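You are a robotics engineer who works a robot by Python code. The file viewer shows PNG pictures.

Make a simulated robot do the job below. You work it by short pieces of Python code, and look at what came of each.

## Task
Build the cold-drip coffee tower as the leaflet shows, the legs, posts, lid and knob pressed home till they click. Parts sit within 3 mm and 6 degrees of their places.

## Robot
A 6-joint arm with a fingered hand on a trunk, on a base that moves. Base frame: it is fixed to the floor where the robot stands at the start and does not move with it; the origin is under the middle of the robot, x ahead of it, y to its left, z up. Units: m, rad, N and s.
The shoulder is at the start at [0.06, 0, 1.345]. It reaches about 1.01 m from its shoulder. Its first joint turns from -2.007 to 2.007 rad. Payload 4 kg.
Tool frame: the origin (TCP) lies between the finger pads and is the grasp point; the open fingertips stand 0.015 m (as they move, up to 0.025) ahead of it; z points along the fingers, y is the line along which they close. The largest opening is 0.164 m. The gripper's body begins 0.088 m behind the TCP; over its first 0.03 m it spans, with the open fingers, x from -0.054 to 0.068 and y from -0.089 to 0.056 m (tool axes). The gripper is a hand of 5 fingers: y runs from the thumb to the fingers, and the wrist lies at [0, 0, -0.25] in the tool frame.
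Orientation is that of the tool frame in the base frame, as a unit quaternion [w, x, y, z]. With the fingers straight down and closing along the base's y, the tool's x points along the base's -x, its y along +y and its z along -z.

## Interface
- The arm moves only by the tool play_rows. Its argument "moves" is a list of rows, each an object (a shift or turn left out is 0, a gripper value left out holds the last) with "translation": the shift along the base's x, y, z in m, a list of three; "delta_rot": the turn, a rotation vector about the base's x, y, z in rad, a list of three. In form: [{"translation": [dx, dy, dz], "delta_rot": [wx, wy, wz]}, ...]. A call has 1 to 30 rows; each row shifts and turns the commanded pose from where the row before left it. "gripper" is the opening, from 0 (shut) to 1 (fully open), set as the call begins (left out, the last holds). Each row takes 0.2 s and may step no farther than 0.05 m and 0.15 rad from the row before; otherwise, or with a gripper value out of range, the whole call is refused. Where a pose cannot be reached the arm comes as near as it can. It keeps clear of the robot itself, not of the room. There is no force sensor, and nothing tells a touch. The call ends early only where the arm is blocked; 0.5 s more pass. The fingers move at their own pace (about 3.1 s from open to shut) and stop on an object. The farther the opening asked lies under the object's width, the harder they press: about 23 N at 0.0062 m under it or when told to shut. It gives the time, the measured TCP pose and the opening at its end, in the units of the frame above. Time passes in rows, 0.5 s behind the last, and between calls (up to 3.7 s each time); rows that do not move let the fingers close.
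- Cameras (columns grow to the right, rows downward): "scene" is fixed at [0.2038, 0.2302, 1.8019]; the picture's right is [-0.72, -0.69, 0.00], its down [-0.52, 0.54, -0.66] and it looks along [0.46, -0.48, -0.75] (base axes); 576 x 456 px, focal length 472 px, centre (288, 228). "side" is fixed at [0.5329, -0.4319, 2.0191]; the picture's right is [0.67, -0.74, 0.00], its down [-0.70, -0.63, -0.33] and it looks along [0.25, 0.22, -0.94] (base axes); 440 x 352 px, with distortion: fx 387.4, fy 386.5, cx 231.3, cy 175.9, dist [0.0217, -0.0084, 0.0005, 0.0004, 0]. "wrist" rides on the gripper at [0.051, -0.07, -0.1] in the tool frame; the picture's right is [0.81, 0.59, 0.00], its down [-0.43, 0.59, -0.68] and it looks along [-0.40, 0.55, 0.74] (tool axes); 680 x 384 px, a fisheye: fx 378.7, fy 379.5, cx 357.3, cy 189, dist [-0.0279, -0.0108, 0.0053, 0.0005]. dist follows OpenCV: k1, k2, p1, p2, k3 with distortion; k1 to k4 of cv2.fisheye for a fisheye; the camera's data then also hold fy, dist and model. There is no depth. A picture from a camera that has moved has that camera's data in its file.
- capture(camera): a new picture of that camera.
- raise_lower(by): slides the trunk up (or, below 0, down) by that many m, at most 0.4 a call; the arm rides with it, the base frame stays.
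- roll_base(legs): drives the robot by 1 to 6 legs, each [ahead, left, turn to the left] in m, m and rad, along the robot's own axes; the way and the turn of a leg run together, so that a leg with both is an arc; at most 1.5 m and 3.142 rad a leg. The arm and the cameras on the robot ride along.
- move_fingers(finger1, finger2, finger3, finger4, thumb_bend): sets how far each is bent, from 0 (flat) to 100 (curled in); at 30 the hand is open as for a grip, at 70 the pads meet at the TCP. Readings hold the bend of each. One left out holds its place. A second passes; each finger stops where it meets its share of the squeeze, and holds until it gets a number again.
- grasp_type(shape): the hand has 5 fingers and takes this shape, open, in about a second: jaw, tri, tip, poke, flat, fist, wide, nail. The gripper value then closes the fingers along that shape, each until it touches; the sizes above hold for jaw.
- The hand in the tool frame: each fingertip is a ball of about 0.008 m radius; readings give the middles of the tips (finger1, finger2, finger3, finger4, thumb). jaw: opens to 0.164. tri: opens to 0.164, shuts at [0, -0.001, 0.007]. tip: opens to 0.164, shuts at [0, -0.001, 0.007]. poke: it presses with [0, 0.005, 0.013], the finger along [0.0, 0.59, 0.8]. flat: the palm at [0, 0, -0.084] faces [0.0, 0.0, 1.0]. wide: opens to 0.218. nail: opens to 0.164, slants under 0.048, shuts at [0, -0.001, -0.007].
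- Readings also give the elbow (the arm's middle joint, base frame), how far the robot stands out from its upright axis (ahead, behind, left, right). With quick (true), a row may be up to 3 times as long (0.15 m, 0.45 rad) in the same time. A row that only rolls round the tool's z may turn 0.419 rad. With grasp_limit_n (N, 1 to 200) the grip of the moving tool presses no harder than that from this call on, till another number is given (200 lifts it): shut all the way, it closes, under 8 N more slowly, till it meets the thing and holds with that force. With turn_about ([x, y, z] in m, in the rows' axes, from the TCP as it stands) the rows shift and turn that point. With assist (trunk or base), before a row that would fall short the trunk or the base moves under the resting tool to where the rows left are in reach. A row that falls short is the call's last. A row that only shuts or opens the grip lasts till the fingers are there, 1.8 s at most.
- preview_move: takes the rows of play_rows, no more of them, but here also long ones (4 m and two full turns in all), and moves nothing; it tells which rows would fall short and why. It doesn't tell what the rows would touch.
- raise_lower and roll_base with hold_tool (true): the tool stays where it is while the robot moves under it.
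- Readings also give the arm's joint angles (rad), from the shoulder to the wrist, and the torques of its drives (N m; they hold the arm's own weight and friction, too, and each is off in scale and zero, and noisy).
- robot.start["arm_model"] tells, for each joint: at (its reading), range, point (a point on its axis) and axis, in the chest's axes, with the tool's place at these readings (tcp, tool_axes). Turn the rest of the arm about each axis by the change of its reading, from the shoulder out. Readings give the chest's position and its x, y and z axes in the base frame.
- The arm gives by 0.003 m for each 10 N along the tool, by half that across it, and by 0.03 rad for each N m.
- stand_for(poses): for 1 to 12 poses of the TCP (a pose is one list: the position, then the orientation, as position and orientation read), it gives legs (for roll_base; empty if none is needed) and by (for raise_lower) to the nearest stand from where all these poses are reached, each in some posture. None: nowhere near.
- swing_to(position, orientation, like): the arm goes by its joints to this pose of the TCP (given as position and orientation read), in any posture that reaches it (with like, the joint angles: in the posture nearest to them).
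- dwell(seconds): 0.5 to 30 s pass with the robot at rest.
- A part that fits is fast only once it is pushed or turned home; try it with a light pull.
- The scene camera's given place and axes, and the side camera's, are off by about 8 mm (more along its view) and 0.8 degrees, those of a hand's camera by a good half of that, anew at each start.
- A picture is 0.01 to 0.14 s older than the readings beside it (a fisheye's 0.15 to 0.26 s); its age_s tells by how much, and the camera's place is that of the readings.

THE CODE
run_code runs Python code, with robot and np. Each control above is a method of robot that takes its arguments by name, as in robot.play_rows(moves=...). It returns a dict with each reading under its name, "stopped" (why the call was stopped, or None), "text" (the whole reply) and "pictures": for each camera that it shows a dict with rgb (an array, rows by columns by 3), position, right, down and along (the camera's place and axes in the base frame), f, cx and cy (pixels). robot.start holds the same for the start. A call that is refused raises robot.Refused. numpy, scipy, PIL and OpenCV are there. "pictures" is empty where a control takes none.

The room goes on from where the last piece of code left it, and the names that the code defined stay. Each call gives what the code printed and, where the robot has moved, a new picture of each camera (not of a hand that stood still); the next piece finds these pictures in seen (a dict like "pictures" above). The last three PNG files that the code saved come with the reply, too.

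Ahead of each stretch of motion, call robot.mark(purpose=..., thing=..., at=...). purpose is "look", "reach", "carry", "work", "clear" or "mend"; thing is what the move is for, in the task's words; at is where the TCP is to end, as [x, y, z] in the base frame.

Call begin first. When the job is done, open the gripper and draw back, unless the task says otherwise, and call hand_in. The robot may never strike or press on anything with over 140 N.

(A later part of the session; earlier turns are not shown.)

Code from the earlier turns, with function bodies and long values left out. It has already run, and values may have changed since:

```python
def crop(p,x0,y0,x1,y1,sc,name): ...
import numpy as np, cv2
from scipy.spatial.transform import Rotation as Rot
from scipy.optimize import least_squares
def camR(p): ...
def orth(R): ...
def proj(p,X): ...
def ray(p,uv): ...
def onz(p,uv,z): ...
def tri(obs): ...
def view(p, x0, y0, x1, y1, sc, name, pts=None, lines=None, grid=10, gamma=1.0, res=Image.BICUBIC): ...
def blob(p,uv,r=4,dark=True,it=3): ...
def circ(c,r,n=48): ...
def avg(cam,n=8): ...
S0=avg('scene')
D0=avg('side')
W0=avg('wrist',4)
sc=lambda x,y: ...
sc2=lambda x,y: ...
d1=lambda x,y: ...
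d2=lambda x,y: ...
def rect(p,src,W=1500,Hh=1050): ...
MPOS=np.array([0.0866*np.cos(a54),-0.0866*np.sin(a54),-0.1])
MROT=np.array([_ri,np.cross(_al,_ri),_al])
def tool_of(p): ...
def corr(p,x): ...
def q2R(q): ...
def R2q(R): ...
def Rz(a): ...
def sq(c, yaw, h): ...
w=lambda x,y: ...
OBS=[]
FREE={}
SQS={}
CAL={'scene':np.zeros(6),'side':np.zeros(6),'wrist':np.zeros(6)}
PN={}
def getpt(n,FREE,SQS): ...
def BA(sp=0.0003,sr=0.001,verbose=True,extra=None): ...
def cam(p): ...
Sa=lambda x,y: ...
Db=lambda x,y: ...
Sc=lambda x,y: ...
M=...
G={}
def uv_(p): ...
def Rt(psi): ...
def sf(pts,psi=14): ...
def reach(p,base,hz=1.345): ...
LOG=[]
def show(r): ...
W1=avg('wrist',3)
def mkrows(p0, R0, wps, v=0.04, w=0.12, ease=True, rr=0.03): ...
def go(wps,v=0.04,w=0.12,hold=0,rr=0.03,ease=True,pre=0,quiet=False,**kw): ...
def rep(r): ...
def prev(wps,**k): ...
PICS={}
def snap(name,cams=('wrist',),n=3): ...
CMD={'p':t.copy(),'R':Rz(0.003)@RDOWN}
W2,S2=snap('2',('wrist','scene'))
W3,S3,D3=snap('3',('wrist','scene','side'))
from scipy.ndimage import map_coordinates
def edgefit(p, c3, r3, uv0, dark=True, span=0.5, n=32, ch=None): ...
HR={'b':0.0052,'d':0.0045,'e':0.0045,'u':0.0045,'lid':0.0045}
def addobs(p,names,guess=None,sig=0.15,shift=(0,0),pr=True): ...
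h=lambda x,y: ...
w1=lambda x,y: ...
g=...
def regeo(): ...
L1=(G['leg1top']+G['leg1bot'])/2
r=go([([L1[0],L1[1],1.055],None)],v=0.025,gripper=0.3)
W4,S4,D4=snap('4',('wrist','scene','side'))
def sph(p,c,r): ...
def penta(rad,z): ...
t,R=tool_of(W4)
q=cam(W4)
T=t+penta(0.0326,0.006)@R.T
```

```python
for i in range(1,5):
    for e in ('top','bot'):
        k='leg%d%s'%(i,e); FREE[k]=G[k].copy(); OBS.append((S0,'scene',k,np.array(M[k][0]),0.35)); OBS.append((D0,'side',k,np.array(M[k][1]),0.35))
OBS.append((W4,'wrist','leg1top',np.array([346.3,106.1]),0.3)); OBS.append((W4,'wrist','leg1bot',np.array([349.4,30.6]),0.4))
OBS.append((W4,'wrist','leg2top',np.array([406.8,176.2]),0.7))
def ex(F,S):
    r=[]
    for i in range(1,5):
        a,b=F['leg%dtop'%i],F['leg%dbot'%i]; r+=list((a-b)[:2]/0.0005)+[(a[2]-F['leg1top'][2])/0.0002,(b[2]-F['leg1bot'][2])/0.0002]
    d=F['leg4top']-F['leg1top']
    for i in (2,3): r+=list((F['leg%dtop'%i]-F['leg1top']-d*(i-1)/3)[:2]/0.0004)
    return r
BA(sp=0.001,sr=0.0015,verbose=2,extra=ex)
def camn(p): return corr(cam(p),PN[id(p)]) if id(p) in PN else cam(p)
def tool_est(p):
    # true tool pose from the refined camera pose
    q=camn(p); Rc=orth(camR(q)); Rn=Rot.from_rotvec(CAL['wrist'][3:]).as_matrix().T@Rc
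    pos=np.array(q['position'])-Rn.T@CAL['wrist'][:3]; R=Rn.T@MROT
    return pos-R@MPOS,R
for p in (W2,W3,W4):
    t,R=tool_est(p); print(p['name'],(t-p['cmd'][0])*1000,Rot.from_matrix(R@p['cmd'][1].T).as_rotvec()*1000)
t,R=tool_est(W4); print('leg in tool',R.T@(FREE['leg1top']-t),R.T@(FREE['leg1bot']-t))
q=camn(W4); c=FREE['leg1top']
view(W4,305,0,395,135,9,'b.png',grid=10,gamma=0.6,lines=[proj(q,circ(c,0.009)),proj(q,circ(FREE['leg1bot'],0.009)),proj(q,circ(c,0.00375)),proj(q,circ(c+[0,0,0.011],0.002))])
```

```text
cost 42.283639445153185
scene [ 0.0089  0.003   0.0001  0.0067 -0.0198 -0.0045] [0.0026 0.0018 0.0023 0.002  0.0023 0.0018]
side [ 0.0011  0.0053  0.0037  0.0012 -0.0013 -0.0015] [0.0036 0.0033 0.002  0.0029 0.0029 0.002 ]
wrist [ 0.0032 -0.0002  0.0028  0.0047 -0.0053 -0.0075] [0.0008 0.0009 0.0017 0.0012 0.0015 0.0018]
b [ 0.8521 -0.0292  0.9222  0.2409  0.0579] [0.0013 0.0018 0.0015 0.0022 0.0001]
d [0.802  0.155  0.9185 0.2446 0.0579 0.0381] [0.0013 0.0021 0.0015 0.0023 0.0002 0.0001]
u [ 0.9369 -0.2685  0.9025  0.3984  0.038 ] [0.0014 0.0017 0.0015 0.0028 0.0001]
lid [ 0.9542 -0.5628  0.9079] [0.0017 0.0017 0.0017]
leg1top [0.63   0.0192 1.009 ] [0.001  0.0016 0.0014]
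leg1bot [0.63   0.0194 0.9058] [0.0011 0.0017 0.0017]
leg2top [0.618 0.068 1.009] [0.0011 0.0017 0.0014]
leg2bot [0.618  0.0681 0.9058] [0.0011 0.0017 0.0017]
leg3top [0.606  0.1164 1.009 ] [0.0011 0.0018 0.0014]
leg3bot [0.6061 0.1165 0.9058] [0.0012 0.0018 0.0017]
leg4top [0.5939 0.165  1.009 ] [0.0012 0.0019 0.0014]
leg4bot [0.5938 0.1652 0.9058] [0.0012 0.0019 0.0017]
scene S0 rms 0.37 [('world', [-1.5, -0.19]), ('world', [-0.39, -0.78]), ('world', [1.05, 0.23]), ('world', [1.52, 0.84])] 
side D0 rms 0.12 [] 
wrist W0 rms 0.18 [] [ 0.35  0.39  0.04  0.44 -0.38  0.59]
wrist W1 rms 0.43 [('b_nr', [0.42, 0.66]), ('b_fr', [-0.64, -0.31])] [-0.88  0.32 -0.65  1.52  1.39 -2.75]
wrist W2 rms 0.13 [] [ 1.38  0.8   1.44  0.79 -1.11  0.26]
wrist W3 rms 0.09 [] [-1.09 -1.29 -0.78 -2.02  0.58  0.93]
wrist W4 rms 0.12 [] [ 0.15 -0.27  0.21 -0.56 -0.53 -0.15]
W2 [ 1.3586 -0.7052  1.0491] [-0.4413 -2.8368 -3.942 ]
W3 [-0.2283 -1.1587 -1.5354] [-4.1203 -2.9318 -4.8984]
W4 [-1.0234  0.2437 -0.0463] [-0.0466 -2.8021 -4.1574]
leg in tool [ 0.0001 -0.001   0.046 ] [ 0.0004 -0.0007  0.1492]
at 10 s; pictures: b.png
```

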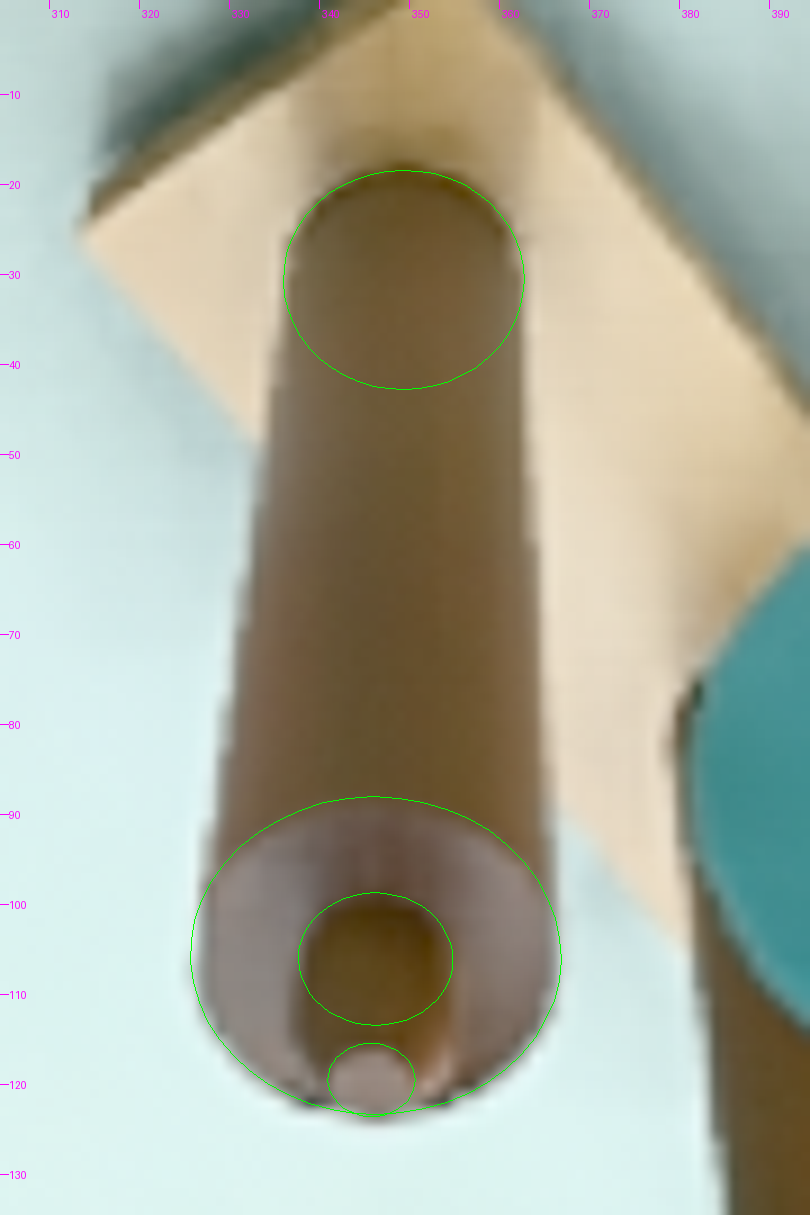

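```python
d=R@np.array([0.0001,-0.001,0]); p=CMD['p']+d; p[2]=0.980
r=go([(p,None)],v=0.025); print(r['fingertips'])
W5=snap('5')
t,R=tool_of(W5); q=cam(W5); T=t+np.array(r['fingertips'])@R.T
view(W5,220,20,490,290,4.5,'a.png',grid=20,lines=[sph(q,c,0.008) for c in T]+[proj(q,circ(FREE['leg1top'],0.009)),proj(q,circ(FREE['leg1bot'],0.009))],pts=proj(q,T),gamma=0.7)
```

```text
t 11.9 cmd [0.631 0.019 0.98 ] read-cmd [ 1.4  1.7 -0.8] rot [-3.7 -2.5 -5.8] gap 0.0492
   bend [58.0, 58.0, 58.0, 58.0, 58.0] tq [-0.75, -20.74, -0.48, -5.63, -0.04, 0.05, -0.05] q [-0.894, 0.733, 0.0, 1.972, -0.005, 0.435, -0.911] chest [0.275, -0.3461, 1.3449]
[[0.0303, -0.0096, 0.0068], [0.019, 0.025, 0.0072], [-0.0188, 0.026, 0.006], [-0.0317, -0.0101, 0.007], [-0.0004, -0.0327, 0.0057]]
   snap 5 cam-cmd [0.5 1.6 0.3] rot [-0.5 -2.2 -6.5]
at 12 s; pictures: scene, wrist, side, a.png
```

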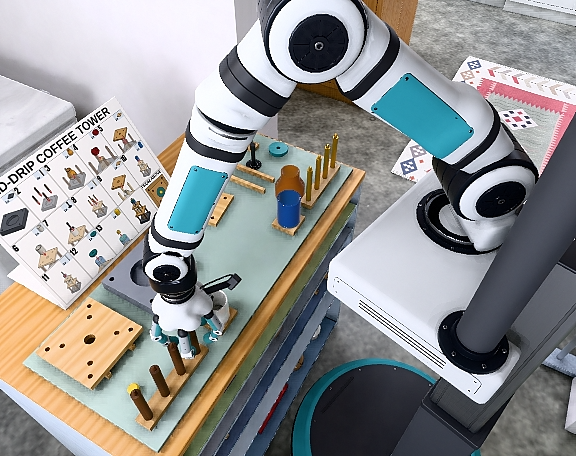

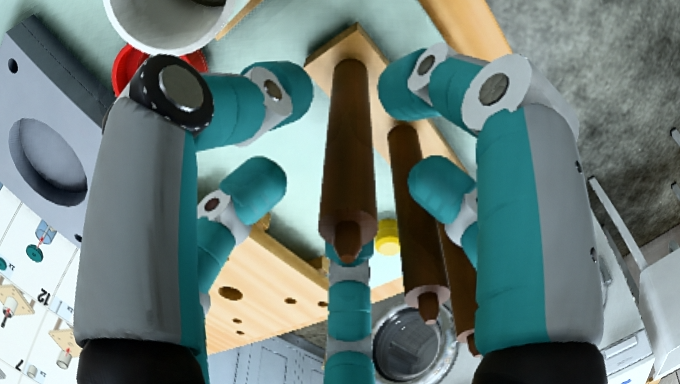

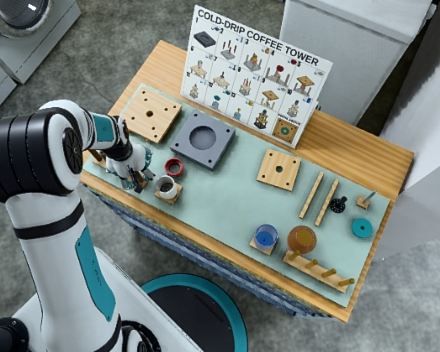

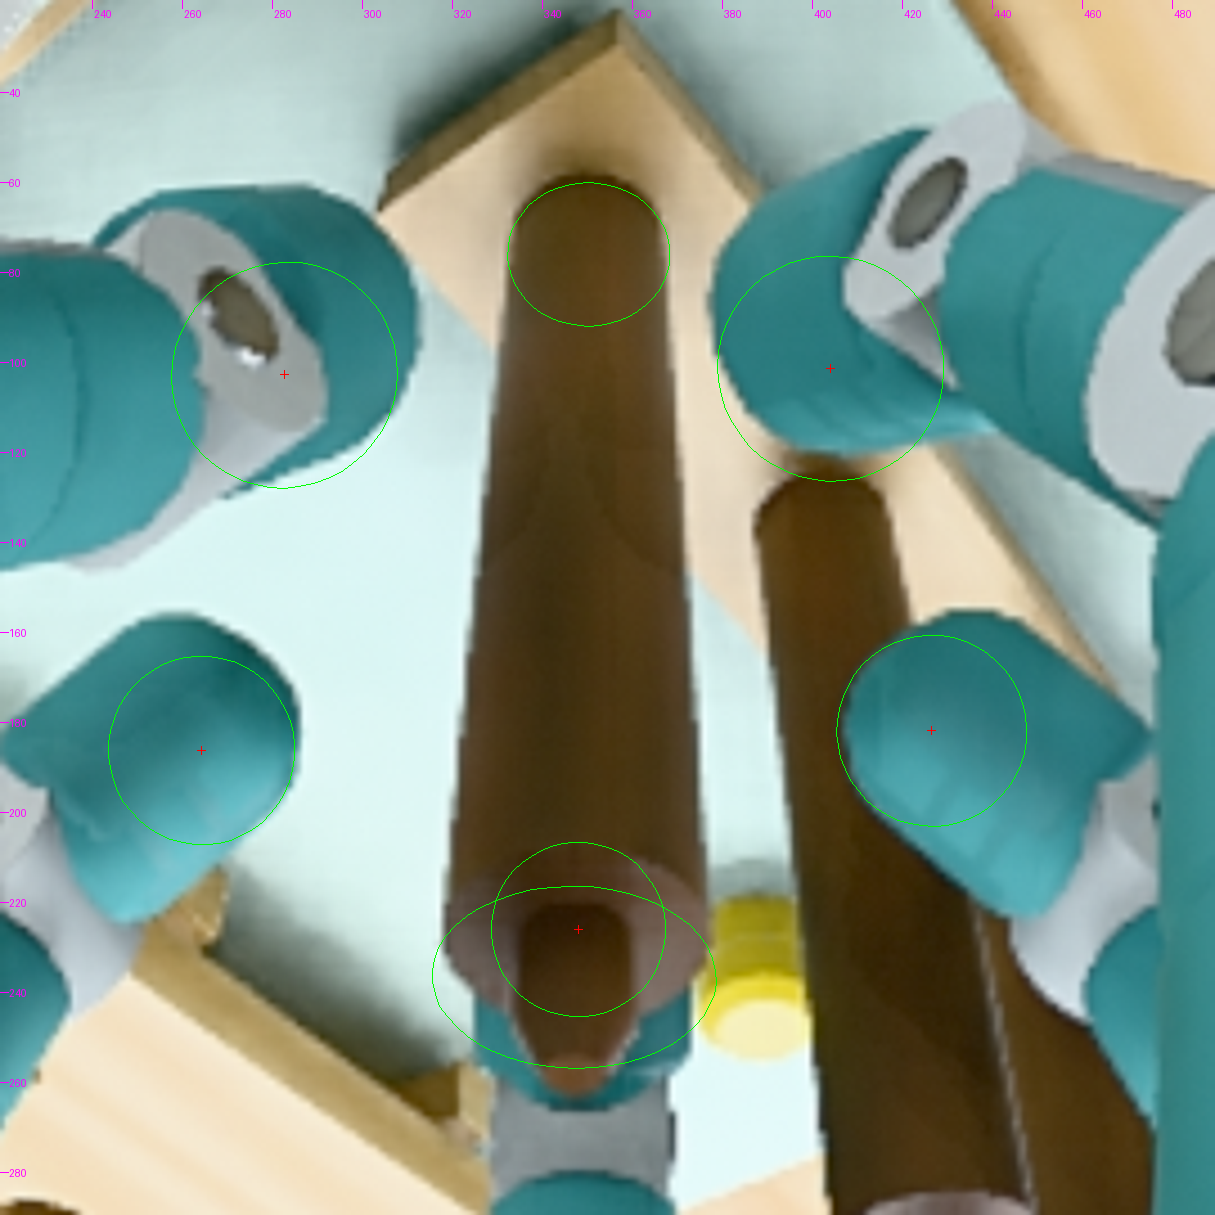

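```python
a=addobs(W5,['b_nr','e_nl','d_nl','e_fl'],{'b_nr':(12,66),'e_nl':(290,301),'d_nl':(321,303),'e_fl':(237,320)})
view(W5,305,45,460,335,4,'a.png',grid=10,gamma=0.55)
view(W5,0,0,340,384,3,'b.png',grid=20,pts=a)
```

```text
b_nr [12.46 65.56] blob [0.45 0.36] pred [-5.3  2.7] (np.float64(10.48), np.float64(0.12))
   e_nl [290.08 300.69] blob [-0.04 -0.07] pred [0.2 4.1] (np.float64(9.63), np.float64(0.13))
   d_nl [326.21 304.3 ] blob [0. 0.] pred [-3.4  3.6] None
   e_fl [236.8  320.55] blob [-0.23 -0.09] pred [-0.5  3.8] (np.float64(8.88), np.float64(0.13))
at 12 s; pictures: a.png, b.png
```

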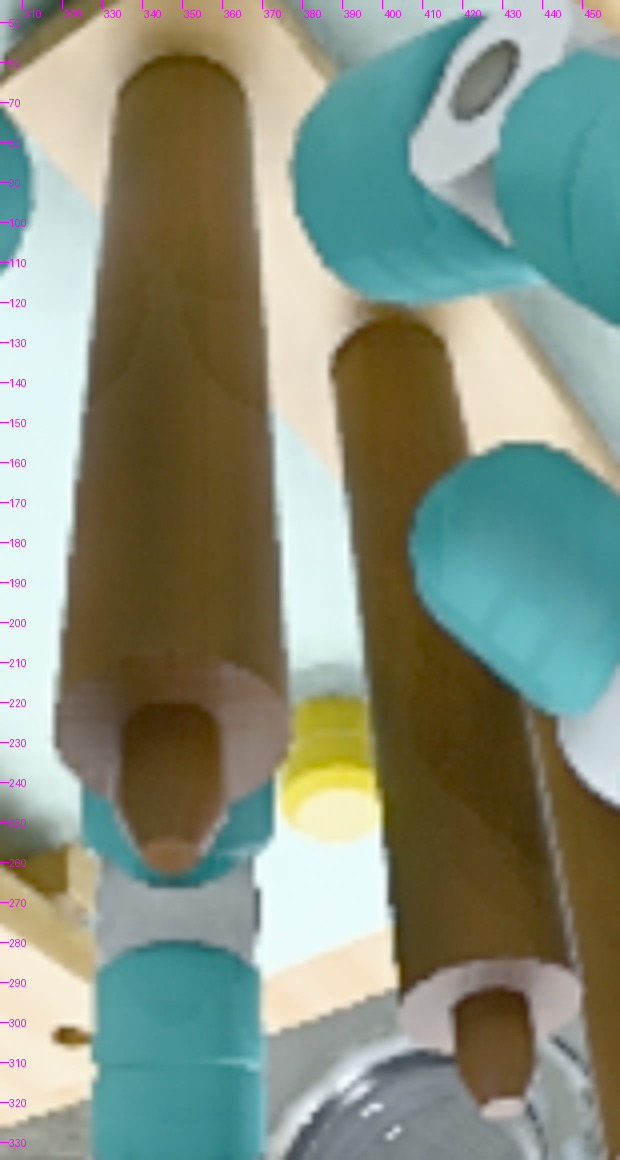

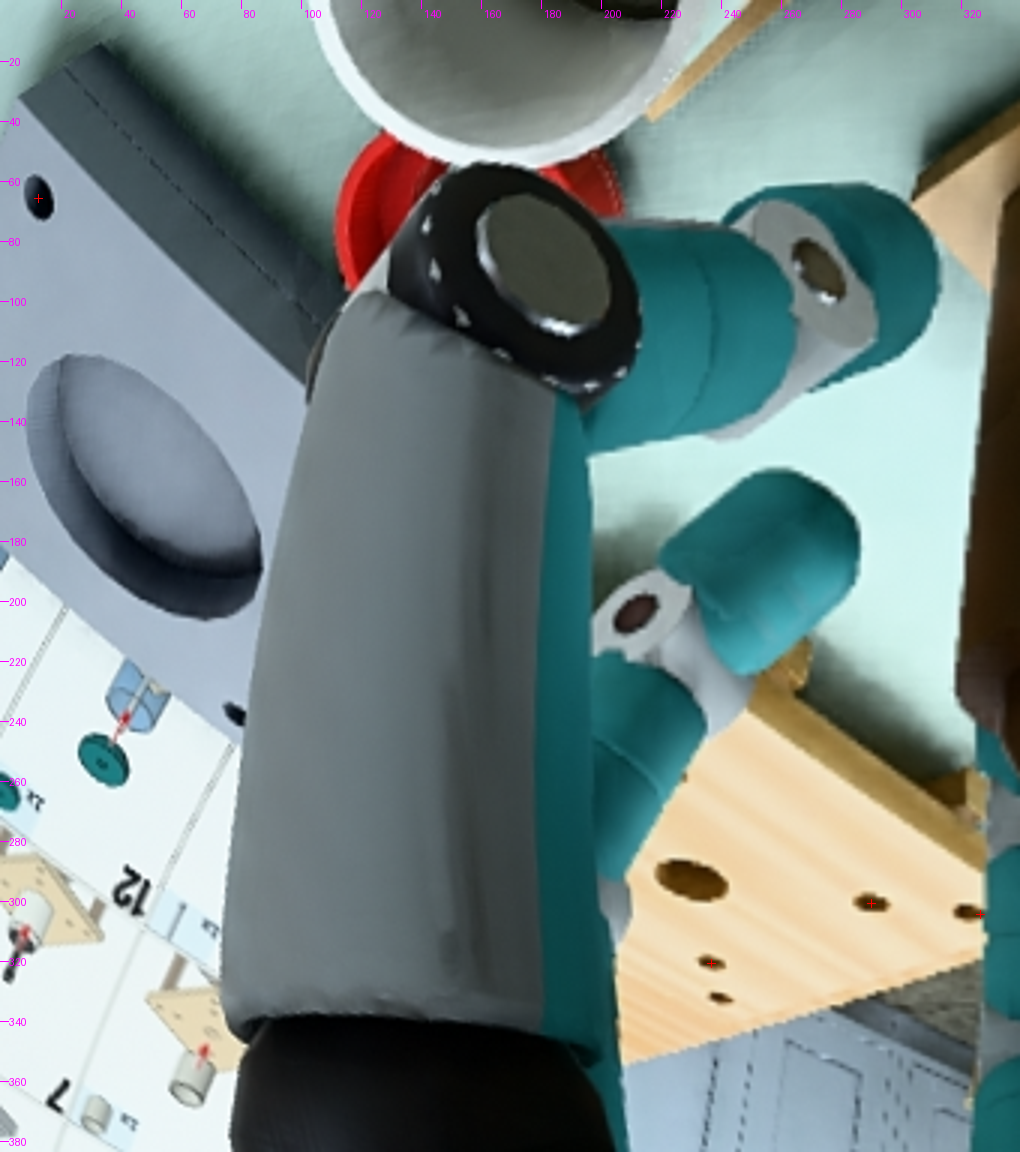

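```python
r=robot.capture(camera='wrist'); print(r['text'],r['taken'],r['pictures']['wrist']['age_s'],W5['age_s'])
W5b=snap('5b'); print(np.abs(W5b['rgb']-W5['rgb']).mean(), W5b['position'],W5['position'])
print(blob(W5,(290,301),6),blob(W5b,(290,301),6))
```

```text
taken  0.261 0.261
   snap 5b cam-cmd [0.5 1.6 0.3] rot [-0.5 -2.2 -6.5]
5.027515233523965 [ 0.5983 -0.0594  1.0803] [ 0.5983 -0.0594  1.0803]
[290.0874 300.6217] [290.0862 300.621 ]
at 12 s; pictures: none, as the robot has not moved
```

```python
r=robot.dwell(seconds=0.5); LOG.append(r); rep(r); print(r['fingertips'])
W5b=snap('5b'); print(W5b['position'],W5['position'],W5b['age_s'])
print(blob(W5,(290,301),6),blob(W5b,(290,302),6),blob(W5,(12,66),8),blob(W5b,(12,66),8))
```

```text
t 12.4 cmd [0.631 0.019 0.98 ] read-cmd [ 1.2  1.5 -0.6] rot [-3.7 -2.5 -5.8] gap 0.0492
   bend [58.0, 58.0, 58.0, 58.0, 58.0] tq [-0.86, -21.23, -0.22, -5.6, -0.02, 0.1, -0.08] q [-0.894, 0.731, 0.0, 1.972, -0.005, 0.435, -0.911] chest [0.2749, -0.3462, 1.3449]
[[0.0303, -0.0096, 0.0068], [0.019, 0.025, 0.0072], [-0.0188, 0.026, 0.006], [-0.0317, -0.0101, 0.007], [-0.0004, -0.0327, 0.0057]]
   snap 5b cam-cmd [0.4 1.4 0.6] rot [-0.4 -2.6 -6.6]
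[ 0.5981 -0.0596  1.0805] [ 0.5983 -0.0594  1.0803] 0.24
[290.0874 300.6217] [289.7046 304.8041] [12.9266 65.964 ] [ 8.0584 69.0954]
at 12 s; pictures: scene, wrist, side
```

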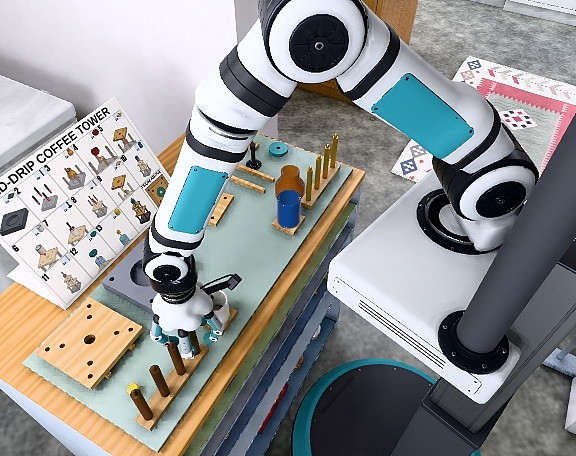

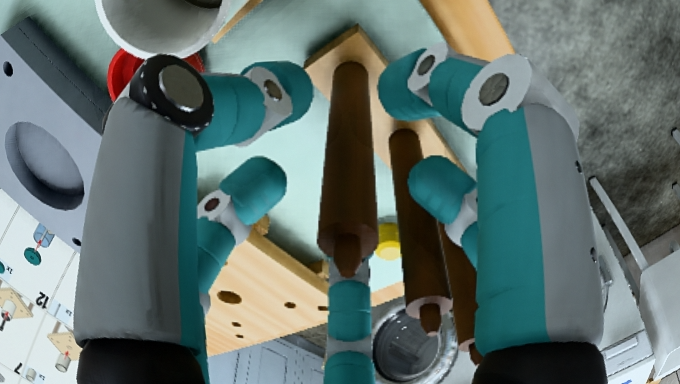

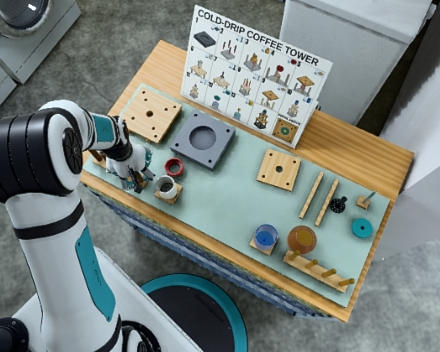

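```python
print([(k,p['age_s']) for k,p in PICS.items() if k[0]=='W'])
def fuse(p,r):
    # average the camera's given pose with the reading
    t,R=tool_of(p); t2=np.array(r['position']); R2=q2R(r['orientation'])
    tm=(t+t2)/2; Rm=Rot.from_rotvec(Rot.from_matrix(R2@R.T).as_rotvec()*0.4).as_matrix()@R
    p.setdefault('raw',(t,R)); p['position']=tm+Rm@MPOS; p['right'],p['down'],p['along']=MROT@Rm.T
fuse(W0,robot.start); fuse(W1,LOG[0])
for p in (W2,W3,W4,W5,W5b): fuse(p,p['read'])
def laststep(p0,wps,**k):
    rows,_,_=mkrows(p0,Rt(14),wps,**k); return np.array(rows[-1]['translation'])
W1['lag']=np.array([0.003,-0.004,0])
W2['lag']=laststep([0.5566,-0.7376,1.179],[([0.75,-0.6,1.15],None),([0.80,-0.36,1.10],None)],rr=0.1,v=0.048)
W3['lag']=laststep([0.80,-0.36,1.10],[([0.775,-0.11,1.07],None)],v=0.048)
W4['lag']=laststep([0.775,-0.11,1.07],[(W4['cmd'][0],None)],v=0.025)
W5['lag']=laststep(W4['cmd'][0],[(W5['cmd'][0],None)],v=0.025)
print([p['lag'] for p in (W2,W3,W4,W5)])
src=open('lib3.py').read()
src=src.replace("for k in N: r.append(N[k]/np.array([sp]*3+[sr]*3))",
"""for q in pics:
            n=N[id(q)]; tt=n[:3].copy()
            if 'lag' in q:
                l=camR(q)@q['lag']; L=np.linalg.norm(l); l=l/L; a=tt@l; tt=tt-l*a+l*(a+0.15*L)*sp/np.hypot(sp,0.2*L)
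            r.append(np.concatenate([tt/sp,n[3:]/sr])/q.get('loose',1.0))""")
i=src.index('IDX='); open('lib3b.py','w').write(src[i:]); exec(src[i:])
_snap=snap
def snap(name,cams=('wrist',),n=3):
    o=_snap(name,cams,n)
    for p in (o if isinstance(o,list) else [o]):
        if p.get('model')=='fisheye': fuse(p,p['read'])
    return o
OBS[:]=[o for o in OBS if not(o[0] is W5 and o[2]=='d_nl')]
w5=lambda x,y:(305+x/4-.5,45+y/4-.5)
for k,uv in dict(leg1top=w5(172,733),leg2top=w5(491,1005),leg1bot=w5(182,115)).items(): OBS.append((W5,'wrist',k,np.array(uv),0.5))
a=addobs(W5b,['e_nl','e_fl','d_fl'],{'e_nl':(290,305),'e_fl':(236,324),'d_fl':(239,336)})
BA(sp=0.0006,sr=0.0012,verbose=2,extra=ex)
view(W5b,305,45,460,345,4,'a.png',grid=10,gamma=0.55,pts=proj(camn(W5b),[FREE[k] for k in ('leg1top','leg1bot','leg2top','leg2bot')]))
```

```text
[('W0', 0.253), ('W1', 0.255), ('W2', 0.255), ('W3', 0.246), ('W4', 0.256), ('W5', 0.261), ('W5b', 0.24)]
[array([ 0.0039,  0.0188, -0.0039]), array([-0.0019,  0.0188, -0.0023]), array([-0.0081,  0.0073, -0.0008]), array([ 0.    , -0.0001, -0.0084])]
   e_nl [289.69 304.86] blob [ 0.01 -0.06] pred [0.9 0.5] (np.float64(9.74), np.float64(0.16))
   e_fl [235.92 324.09] blob [-0.02 -0.05] pred [0.6 0.7] (np.float64(9.14), np.float64(0.17))
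   d_fl [239.24 335.89] blob [ 0.04 -0.01] pred [0.5 0.5] (np.float64(7.76), np.float64(0.13))
cost 49.50721592899643
scene [ 0.0093  0.0027  0.0008  0.0068 -0.0196 -0.0051] [0.0024 0.0017 0.002  0.0018 0.0021 0.0015]
side [ 0.0008  0.006   0.0042  0.0008 -0.0019 -0.0018] [0.0035 0.0033 0.0018 0.0028 0.0029 0.0016]
wrist [ 0.0033 -0.0006  0.0018  0.0053 -0.0058 -0.0078] [0.0007 0.0009 0.0016 0.001  0.0013 0.0014]
b [ 0.8523 -0.0297  0.9221  0.2403  0.0578] [0.0011 0.0015 0.0013 0.0018 0.0001]
d [0.8023 0.1544 0.9185 0.2443 0.0579 0.038 ] [0.0012 0.0017 0.0013 0.0018 0.0001 0.0001]
u [ 0.9369 -0.269   0.9025  0.3979  0.0379] [0.0012 0.0015 0.0014 0.0025 0.0001]
lid [ 0.9541 -0.5631  0.908 ] [0.0014 0.0015 0.0015]
leg1top [0.6301 0.0188 1.0091] [0.0009 0.0014 0.0012]
leg1bot [0.6302 0.0189 0.9055] [0.0009 0.0015 0.0015]
leg2top [0.6181 0.0674 1.0091] [0.0009 0.0015 0.0012]
leg2bot [0.6182 0.0676 0.9055] [0.001  0.0015 0.0015]
leg3top [0.6062 0.1159 1.0091] [0.001  0.0015 0.0012]
leg3bot [0.6064 0.1159 0.9055] [0.001  0.0016 0.0015]
leg4top [0.5942 0.1645 1.0091] [0.001  0.0016 0.0012]
leg4bot [0.5941 0.1647 0.9055] [0.001  0.0017 0.0015]
scene S0 rms 0.36 [('world', [-1.37, -0.18]), ('world', [-0.31, -0.71]), ('world', [1.05, 0.28]), ('world', [1.53, 0.83])] 
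side D0 rms 0.13 [] 
wrist W0 rms 0.16 [] [ 0.22  0.3  -0.    1.04 -0.54  0.4 ]
wrist W1 rms 0.45 [('b_nr', [0.39, 0.75]), ('b_fr', [-0.69, -0.22])] [-0.68  0.24 -0.33  2.1   1.02 -2.16]
wrist W2 rms 0.13 [] [ 0.72  0.49  1.4   0.04 -0.67  0.46]
wrist W3 rms 0.10 [] [-1.21 -0.95 -0.67 -1.52  0.71  0.52]
wrist W4 rms 0.11 [] [ 0.08 -0.28  0.21 -0.79 -0.25 -0.49]
wrist W5 rms 0.20 [] [ 0.01  2.96 -4.21 -0.48 -0.39  0.4 ]
wrist W5b rms 0.08 [] [ 0.07  0.1  -0.05  0.16  0.05  0.06]
at 12 s; pictures: a.png
```

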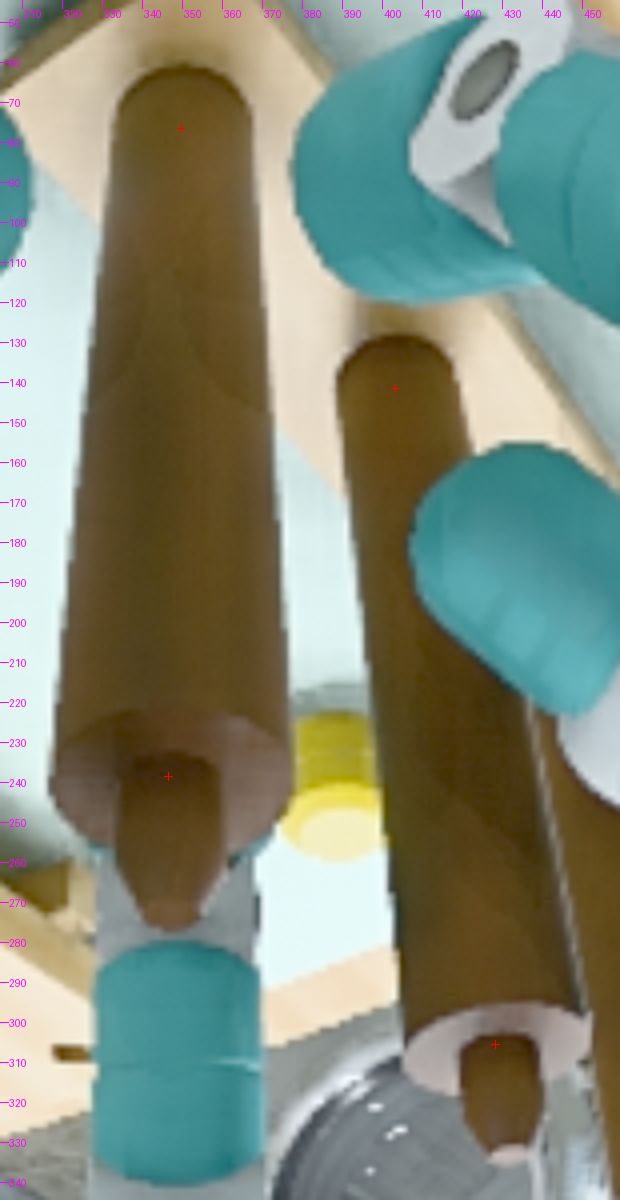

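```python
for k,uv in dict(leg1top=w5(171,782),leg2top=w5(498,1048),leg1bot=w5(184,128),leg2bot=w5(397,388)).items(): OBS.append((W5b,'wrist',k,np.array(uv),0.5))
BA(sp=0.0006,sr=0.0012,verbose=0,extra=ex)
t,R=tool_est(W5b); print('leg in tool',R.T@(FREE['leg1top']-t),R.T@(FREE['leg1bot']-t), t-CMD['p'])
r=go([],hold=5,gripper=0.0); print(r['fingertips'])
W6=snap('6')
t,R=tool_of(W6); q=cam(W6); T=t+np.array(r['fingertips'])@R.T
view(W6,240,30,460,300,4.5,'a.png',grid=20,lines=[sph(q,c,0.008) for c in T],pts=proj(q,T),gamma=0.6)
```

```text
leg in tool [ 0.0021 -0.0013 -0.0294] [ 0.0023 -0.0009  0.0744] [ 0.0009  0.0015 -0.0001]
t 15.5 cmd [0.631 0.019 0.98 ] read-cmd [ 1.2  1.5 -0.6] rot [-3.7 -2.5 -5.8] gap 0.0124
   bend [68.0, 67.0, 67.0, 67.0, 67.0] tq [-0.76, -20.77, -0.42, -5.67, -0.01, 0.1, -0.11] q [-0.894, 0.731, 0.0, 1.972, -0.005, 0.435, -0.911] chest [0.2749, -0.3462, 1.3449]
[[0.0128, -0.0052, 0.0067], [0.0074, 0.0106, 0.0061], [-0.0094, 0.0121, 0.0063], [-0.014, -0.0056, 0.0071], [0.0003, -0.0129, 0.0064]]
   snap 6 cam-cmd [0.4 1.4 0.5] rot [-0.5 -2.5 -6.5]
at 15 s; pictures: scene, wrist, side, a.png
```

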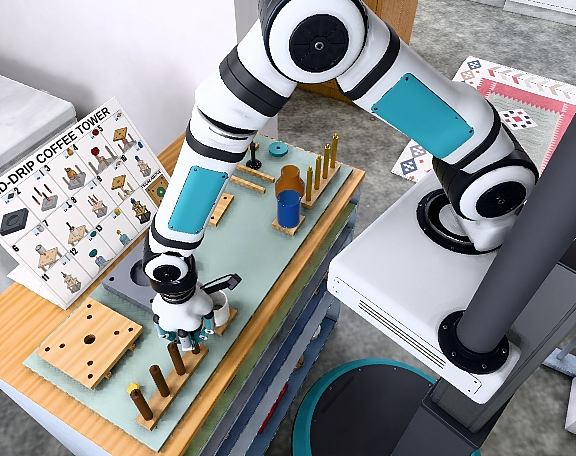

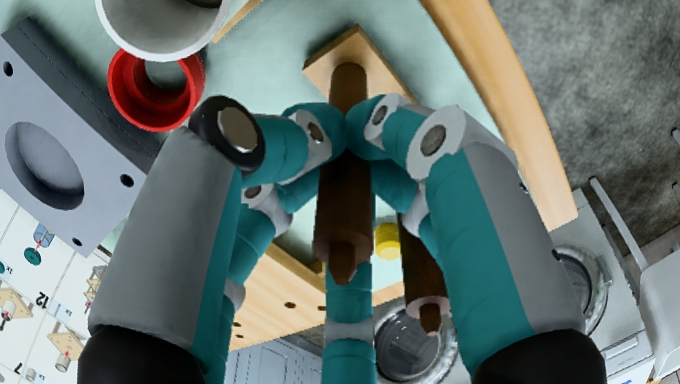

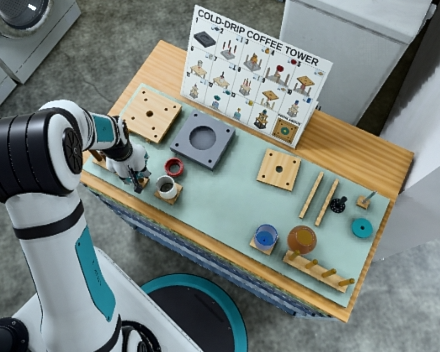

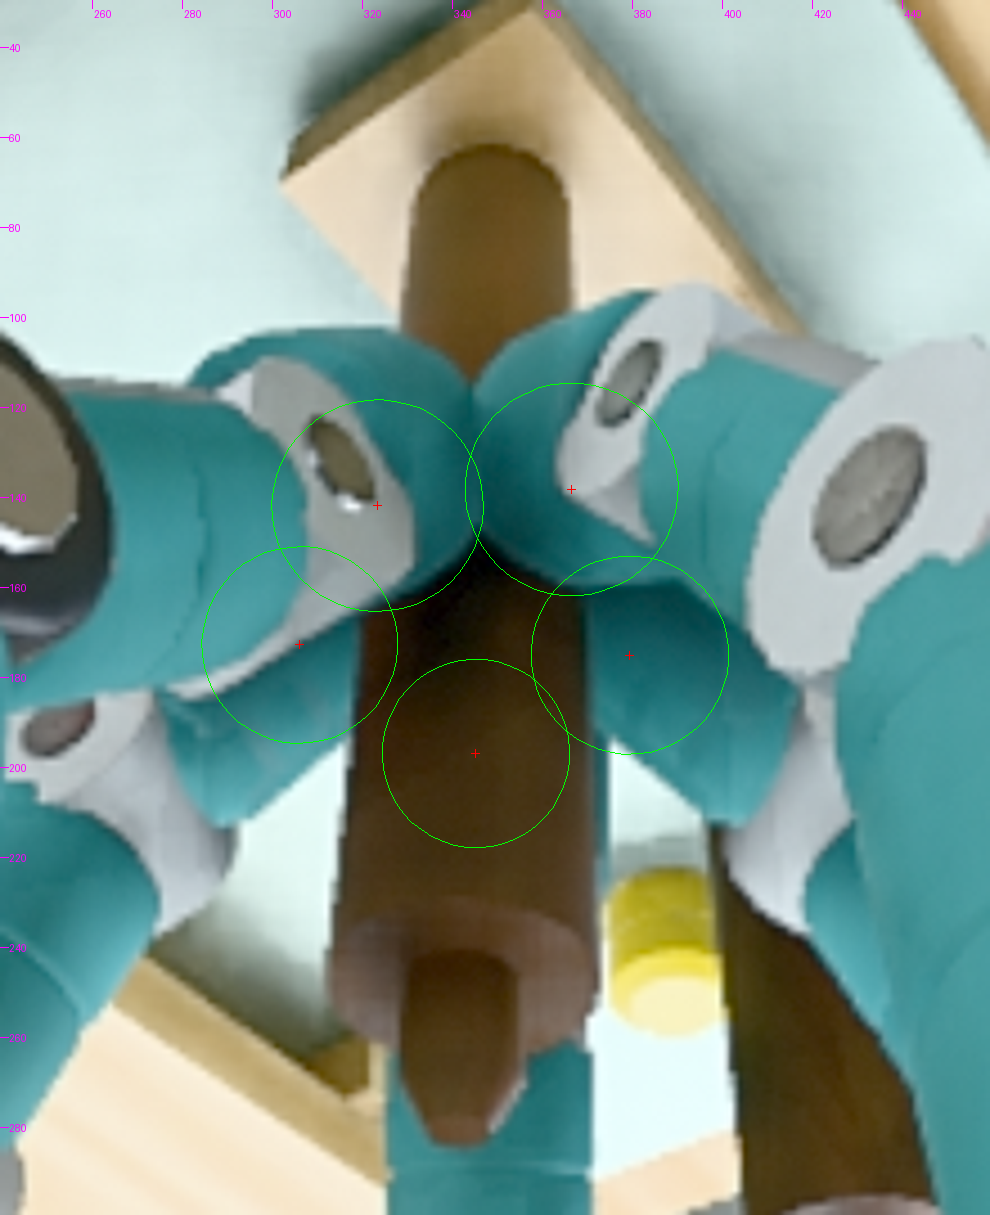

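```python
HB=dict(zip(['fl','fr','nr','nl'],sq(SQS['b'][:3],SQS['b'][3],SQS['b'][4]))); print(HB)
tgt=HB['fr'].copy(); tgt[2]=1.028
robot.mark(purpose='carry',thing='first leg',at=[float(tgt[0]),float(tgt[1]),0.997])
p=CMD['p'].copy()
r=go([(p+[0,0,0.022],None)],v=0.008,ease=False,quiet=True) if False else None
rows1,p1,_=mkrows(CMD['p'],CMD['R'],[(p+[0,0,0.021],None)],v=0.007,ease=False)
rows2,p2,_=mkrows(p1,CMD['R'],[(p+[0,0,0.06],None),(tgt+[0,0,0.012],None),(tgt,None)],v=0.03,rr=0.02)
Z={'translation':[0,0,0],'delta_rot':[0,0,0]}
def play(rows,p,R,**kw):
    while rows:
        r=robot.play_rows(moves=rows[:30],**kw); rows=rows[30:]
        if r['stopped']: print('STOPPED',r['stopped']); print(r['text']); break
    CMD['p']=np.array(p,float); CMD['R']=R; r['cmd']=(CMD['p'].copy(),R.copy()); LOG.append(r); rep(r); return r
r=play(rows1+rows2+[Z]*2,p2,CMD['R']); print(r['fingertips'])
W7,S7,D7=snap('7',('wrist','scene','side'))
view(W7,290,0,410,300,4,'a.png',grid=10,gamma=0.6)
view(S7,105,170,205,290,8,'b.png',grid=10,gamma=0.7)
```

```text
{'fl': array([0.8946, 0.0404, 0.9221]), 'fr': array([ 0.9221, -0.072 ,  0.9221]), 'nr': array([ 0.8098, -0.0995,  0.9221]), 'nl': array([0.7823, 0.0129, 0.9221])}
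t 19.2 cmd [ 0.9221 -0.072   1.028 ] read-cmd [ 2.   1.1 -1.1] rot [-2.  -0.2 -5.8] gap 0.0124
   bend [68.0, 68.0, 67.0, 67.0, 67.0] tq [-1.05, -27.76, -0.16, -8.71, -0.09, -0.02, -0.06] q [-0.44, 0.977, 0.0, 1.297, 0.0, 0.867, -1.37] chest [0.2778, -0.3464, 1.3449]
[[0.0112, -0.0033, 0.0067], [0.0074, 0.0106, 0.0061], [-0.0094, 0.0121, 0.0063], [-0.0146, -0.0052, 0.0074], [0.0005, -0.0121, 0.0048]]
   snap 7 cam-cmd [ 1.8  0.5 -1.1] rot [-0.5  1.8 -6.4]
at 19 s; pictures: scene, wrist, side, a.png, b.png
```

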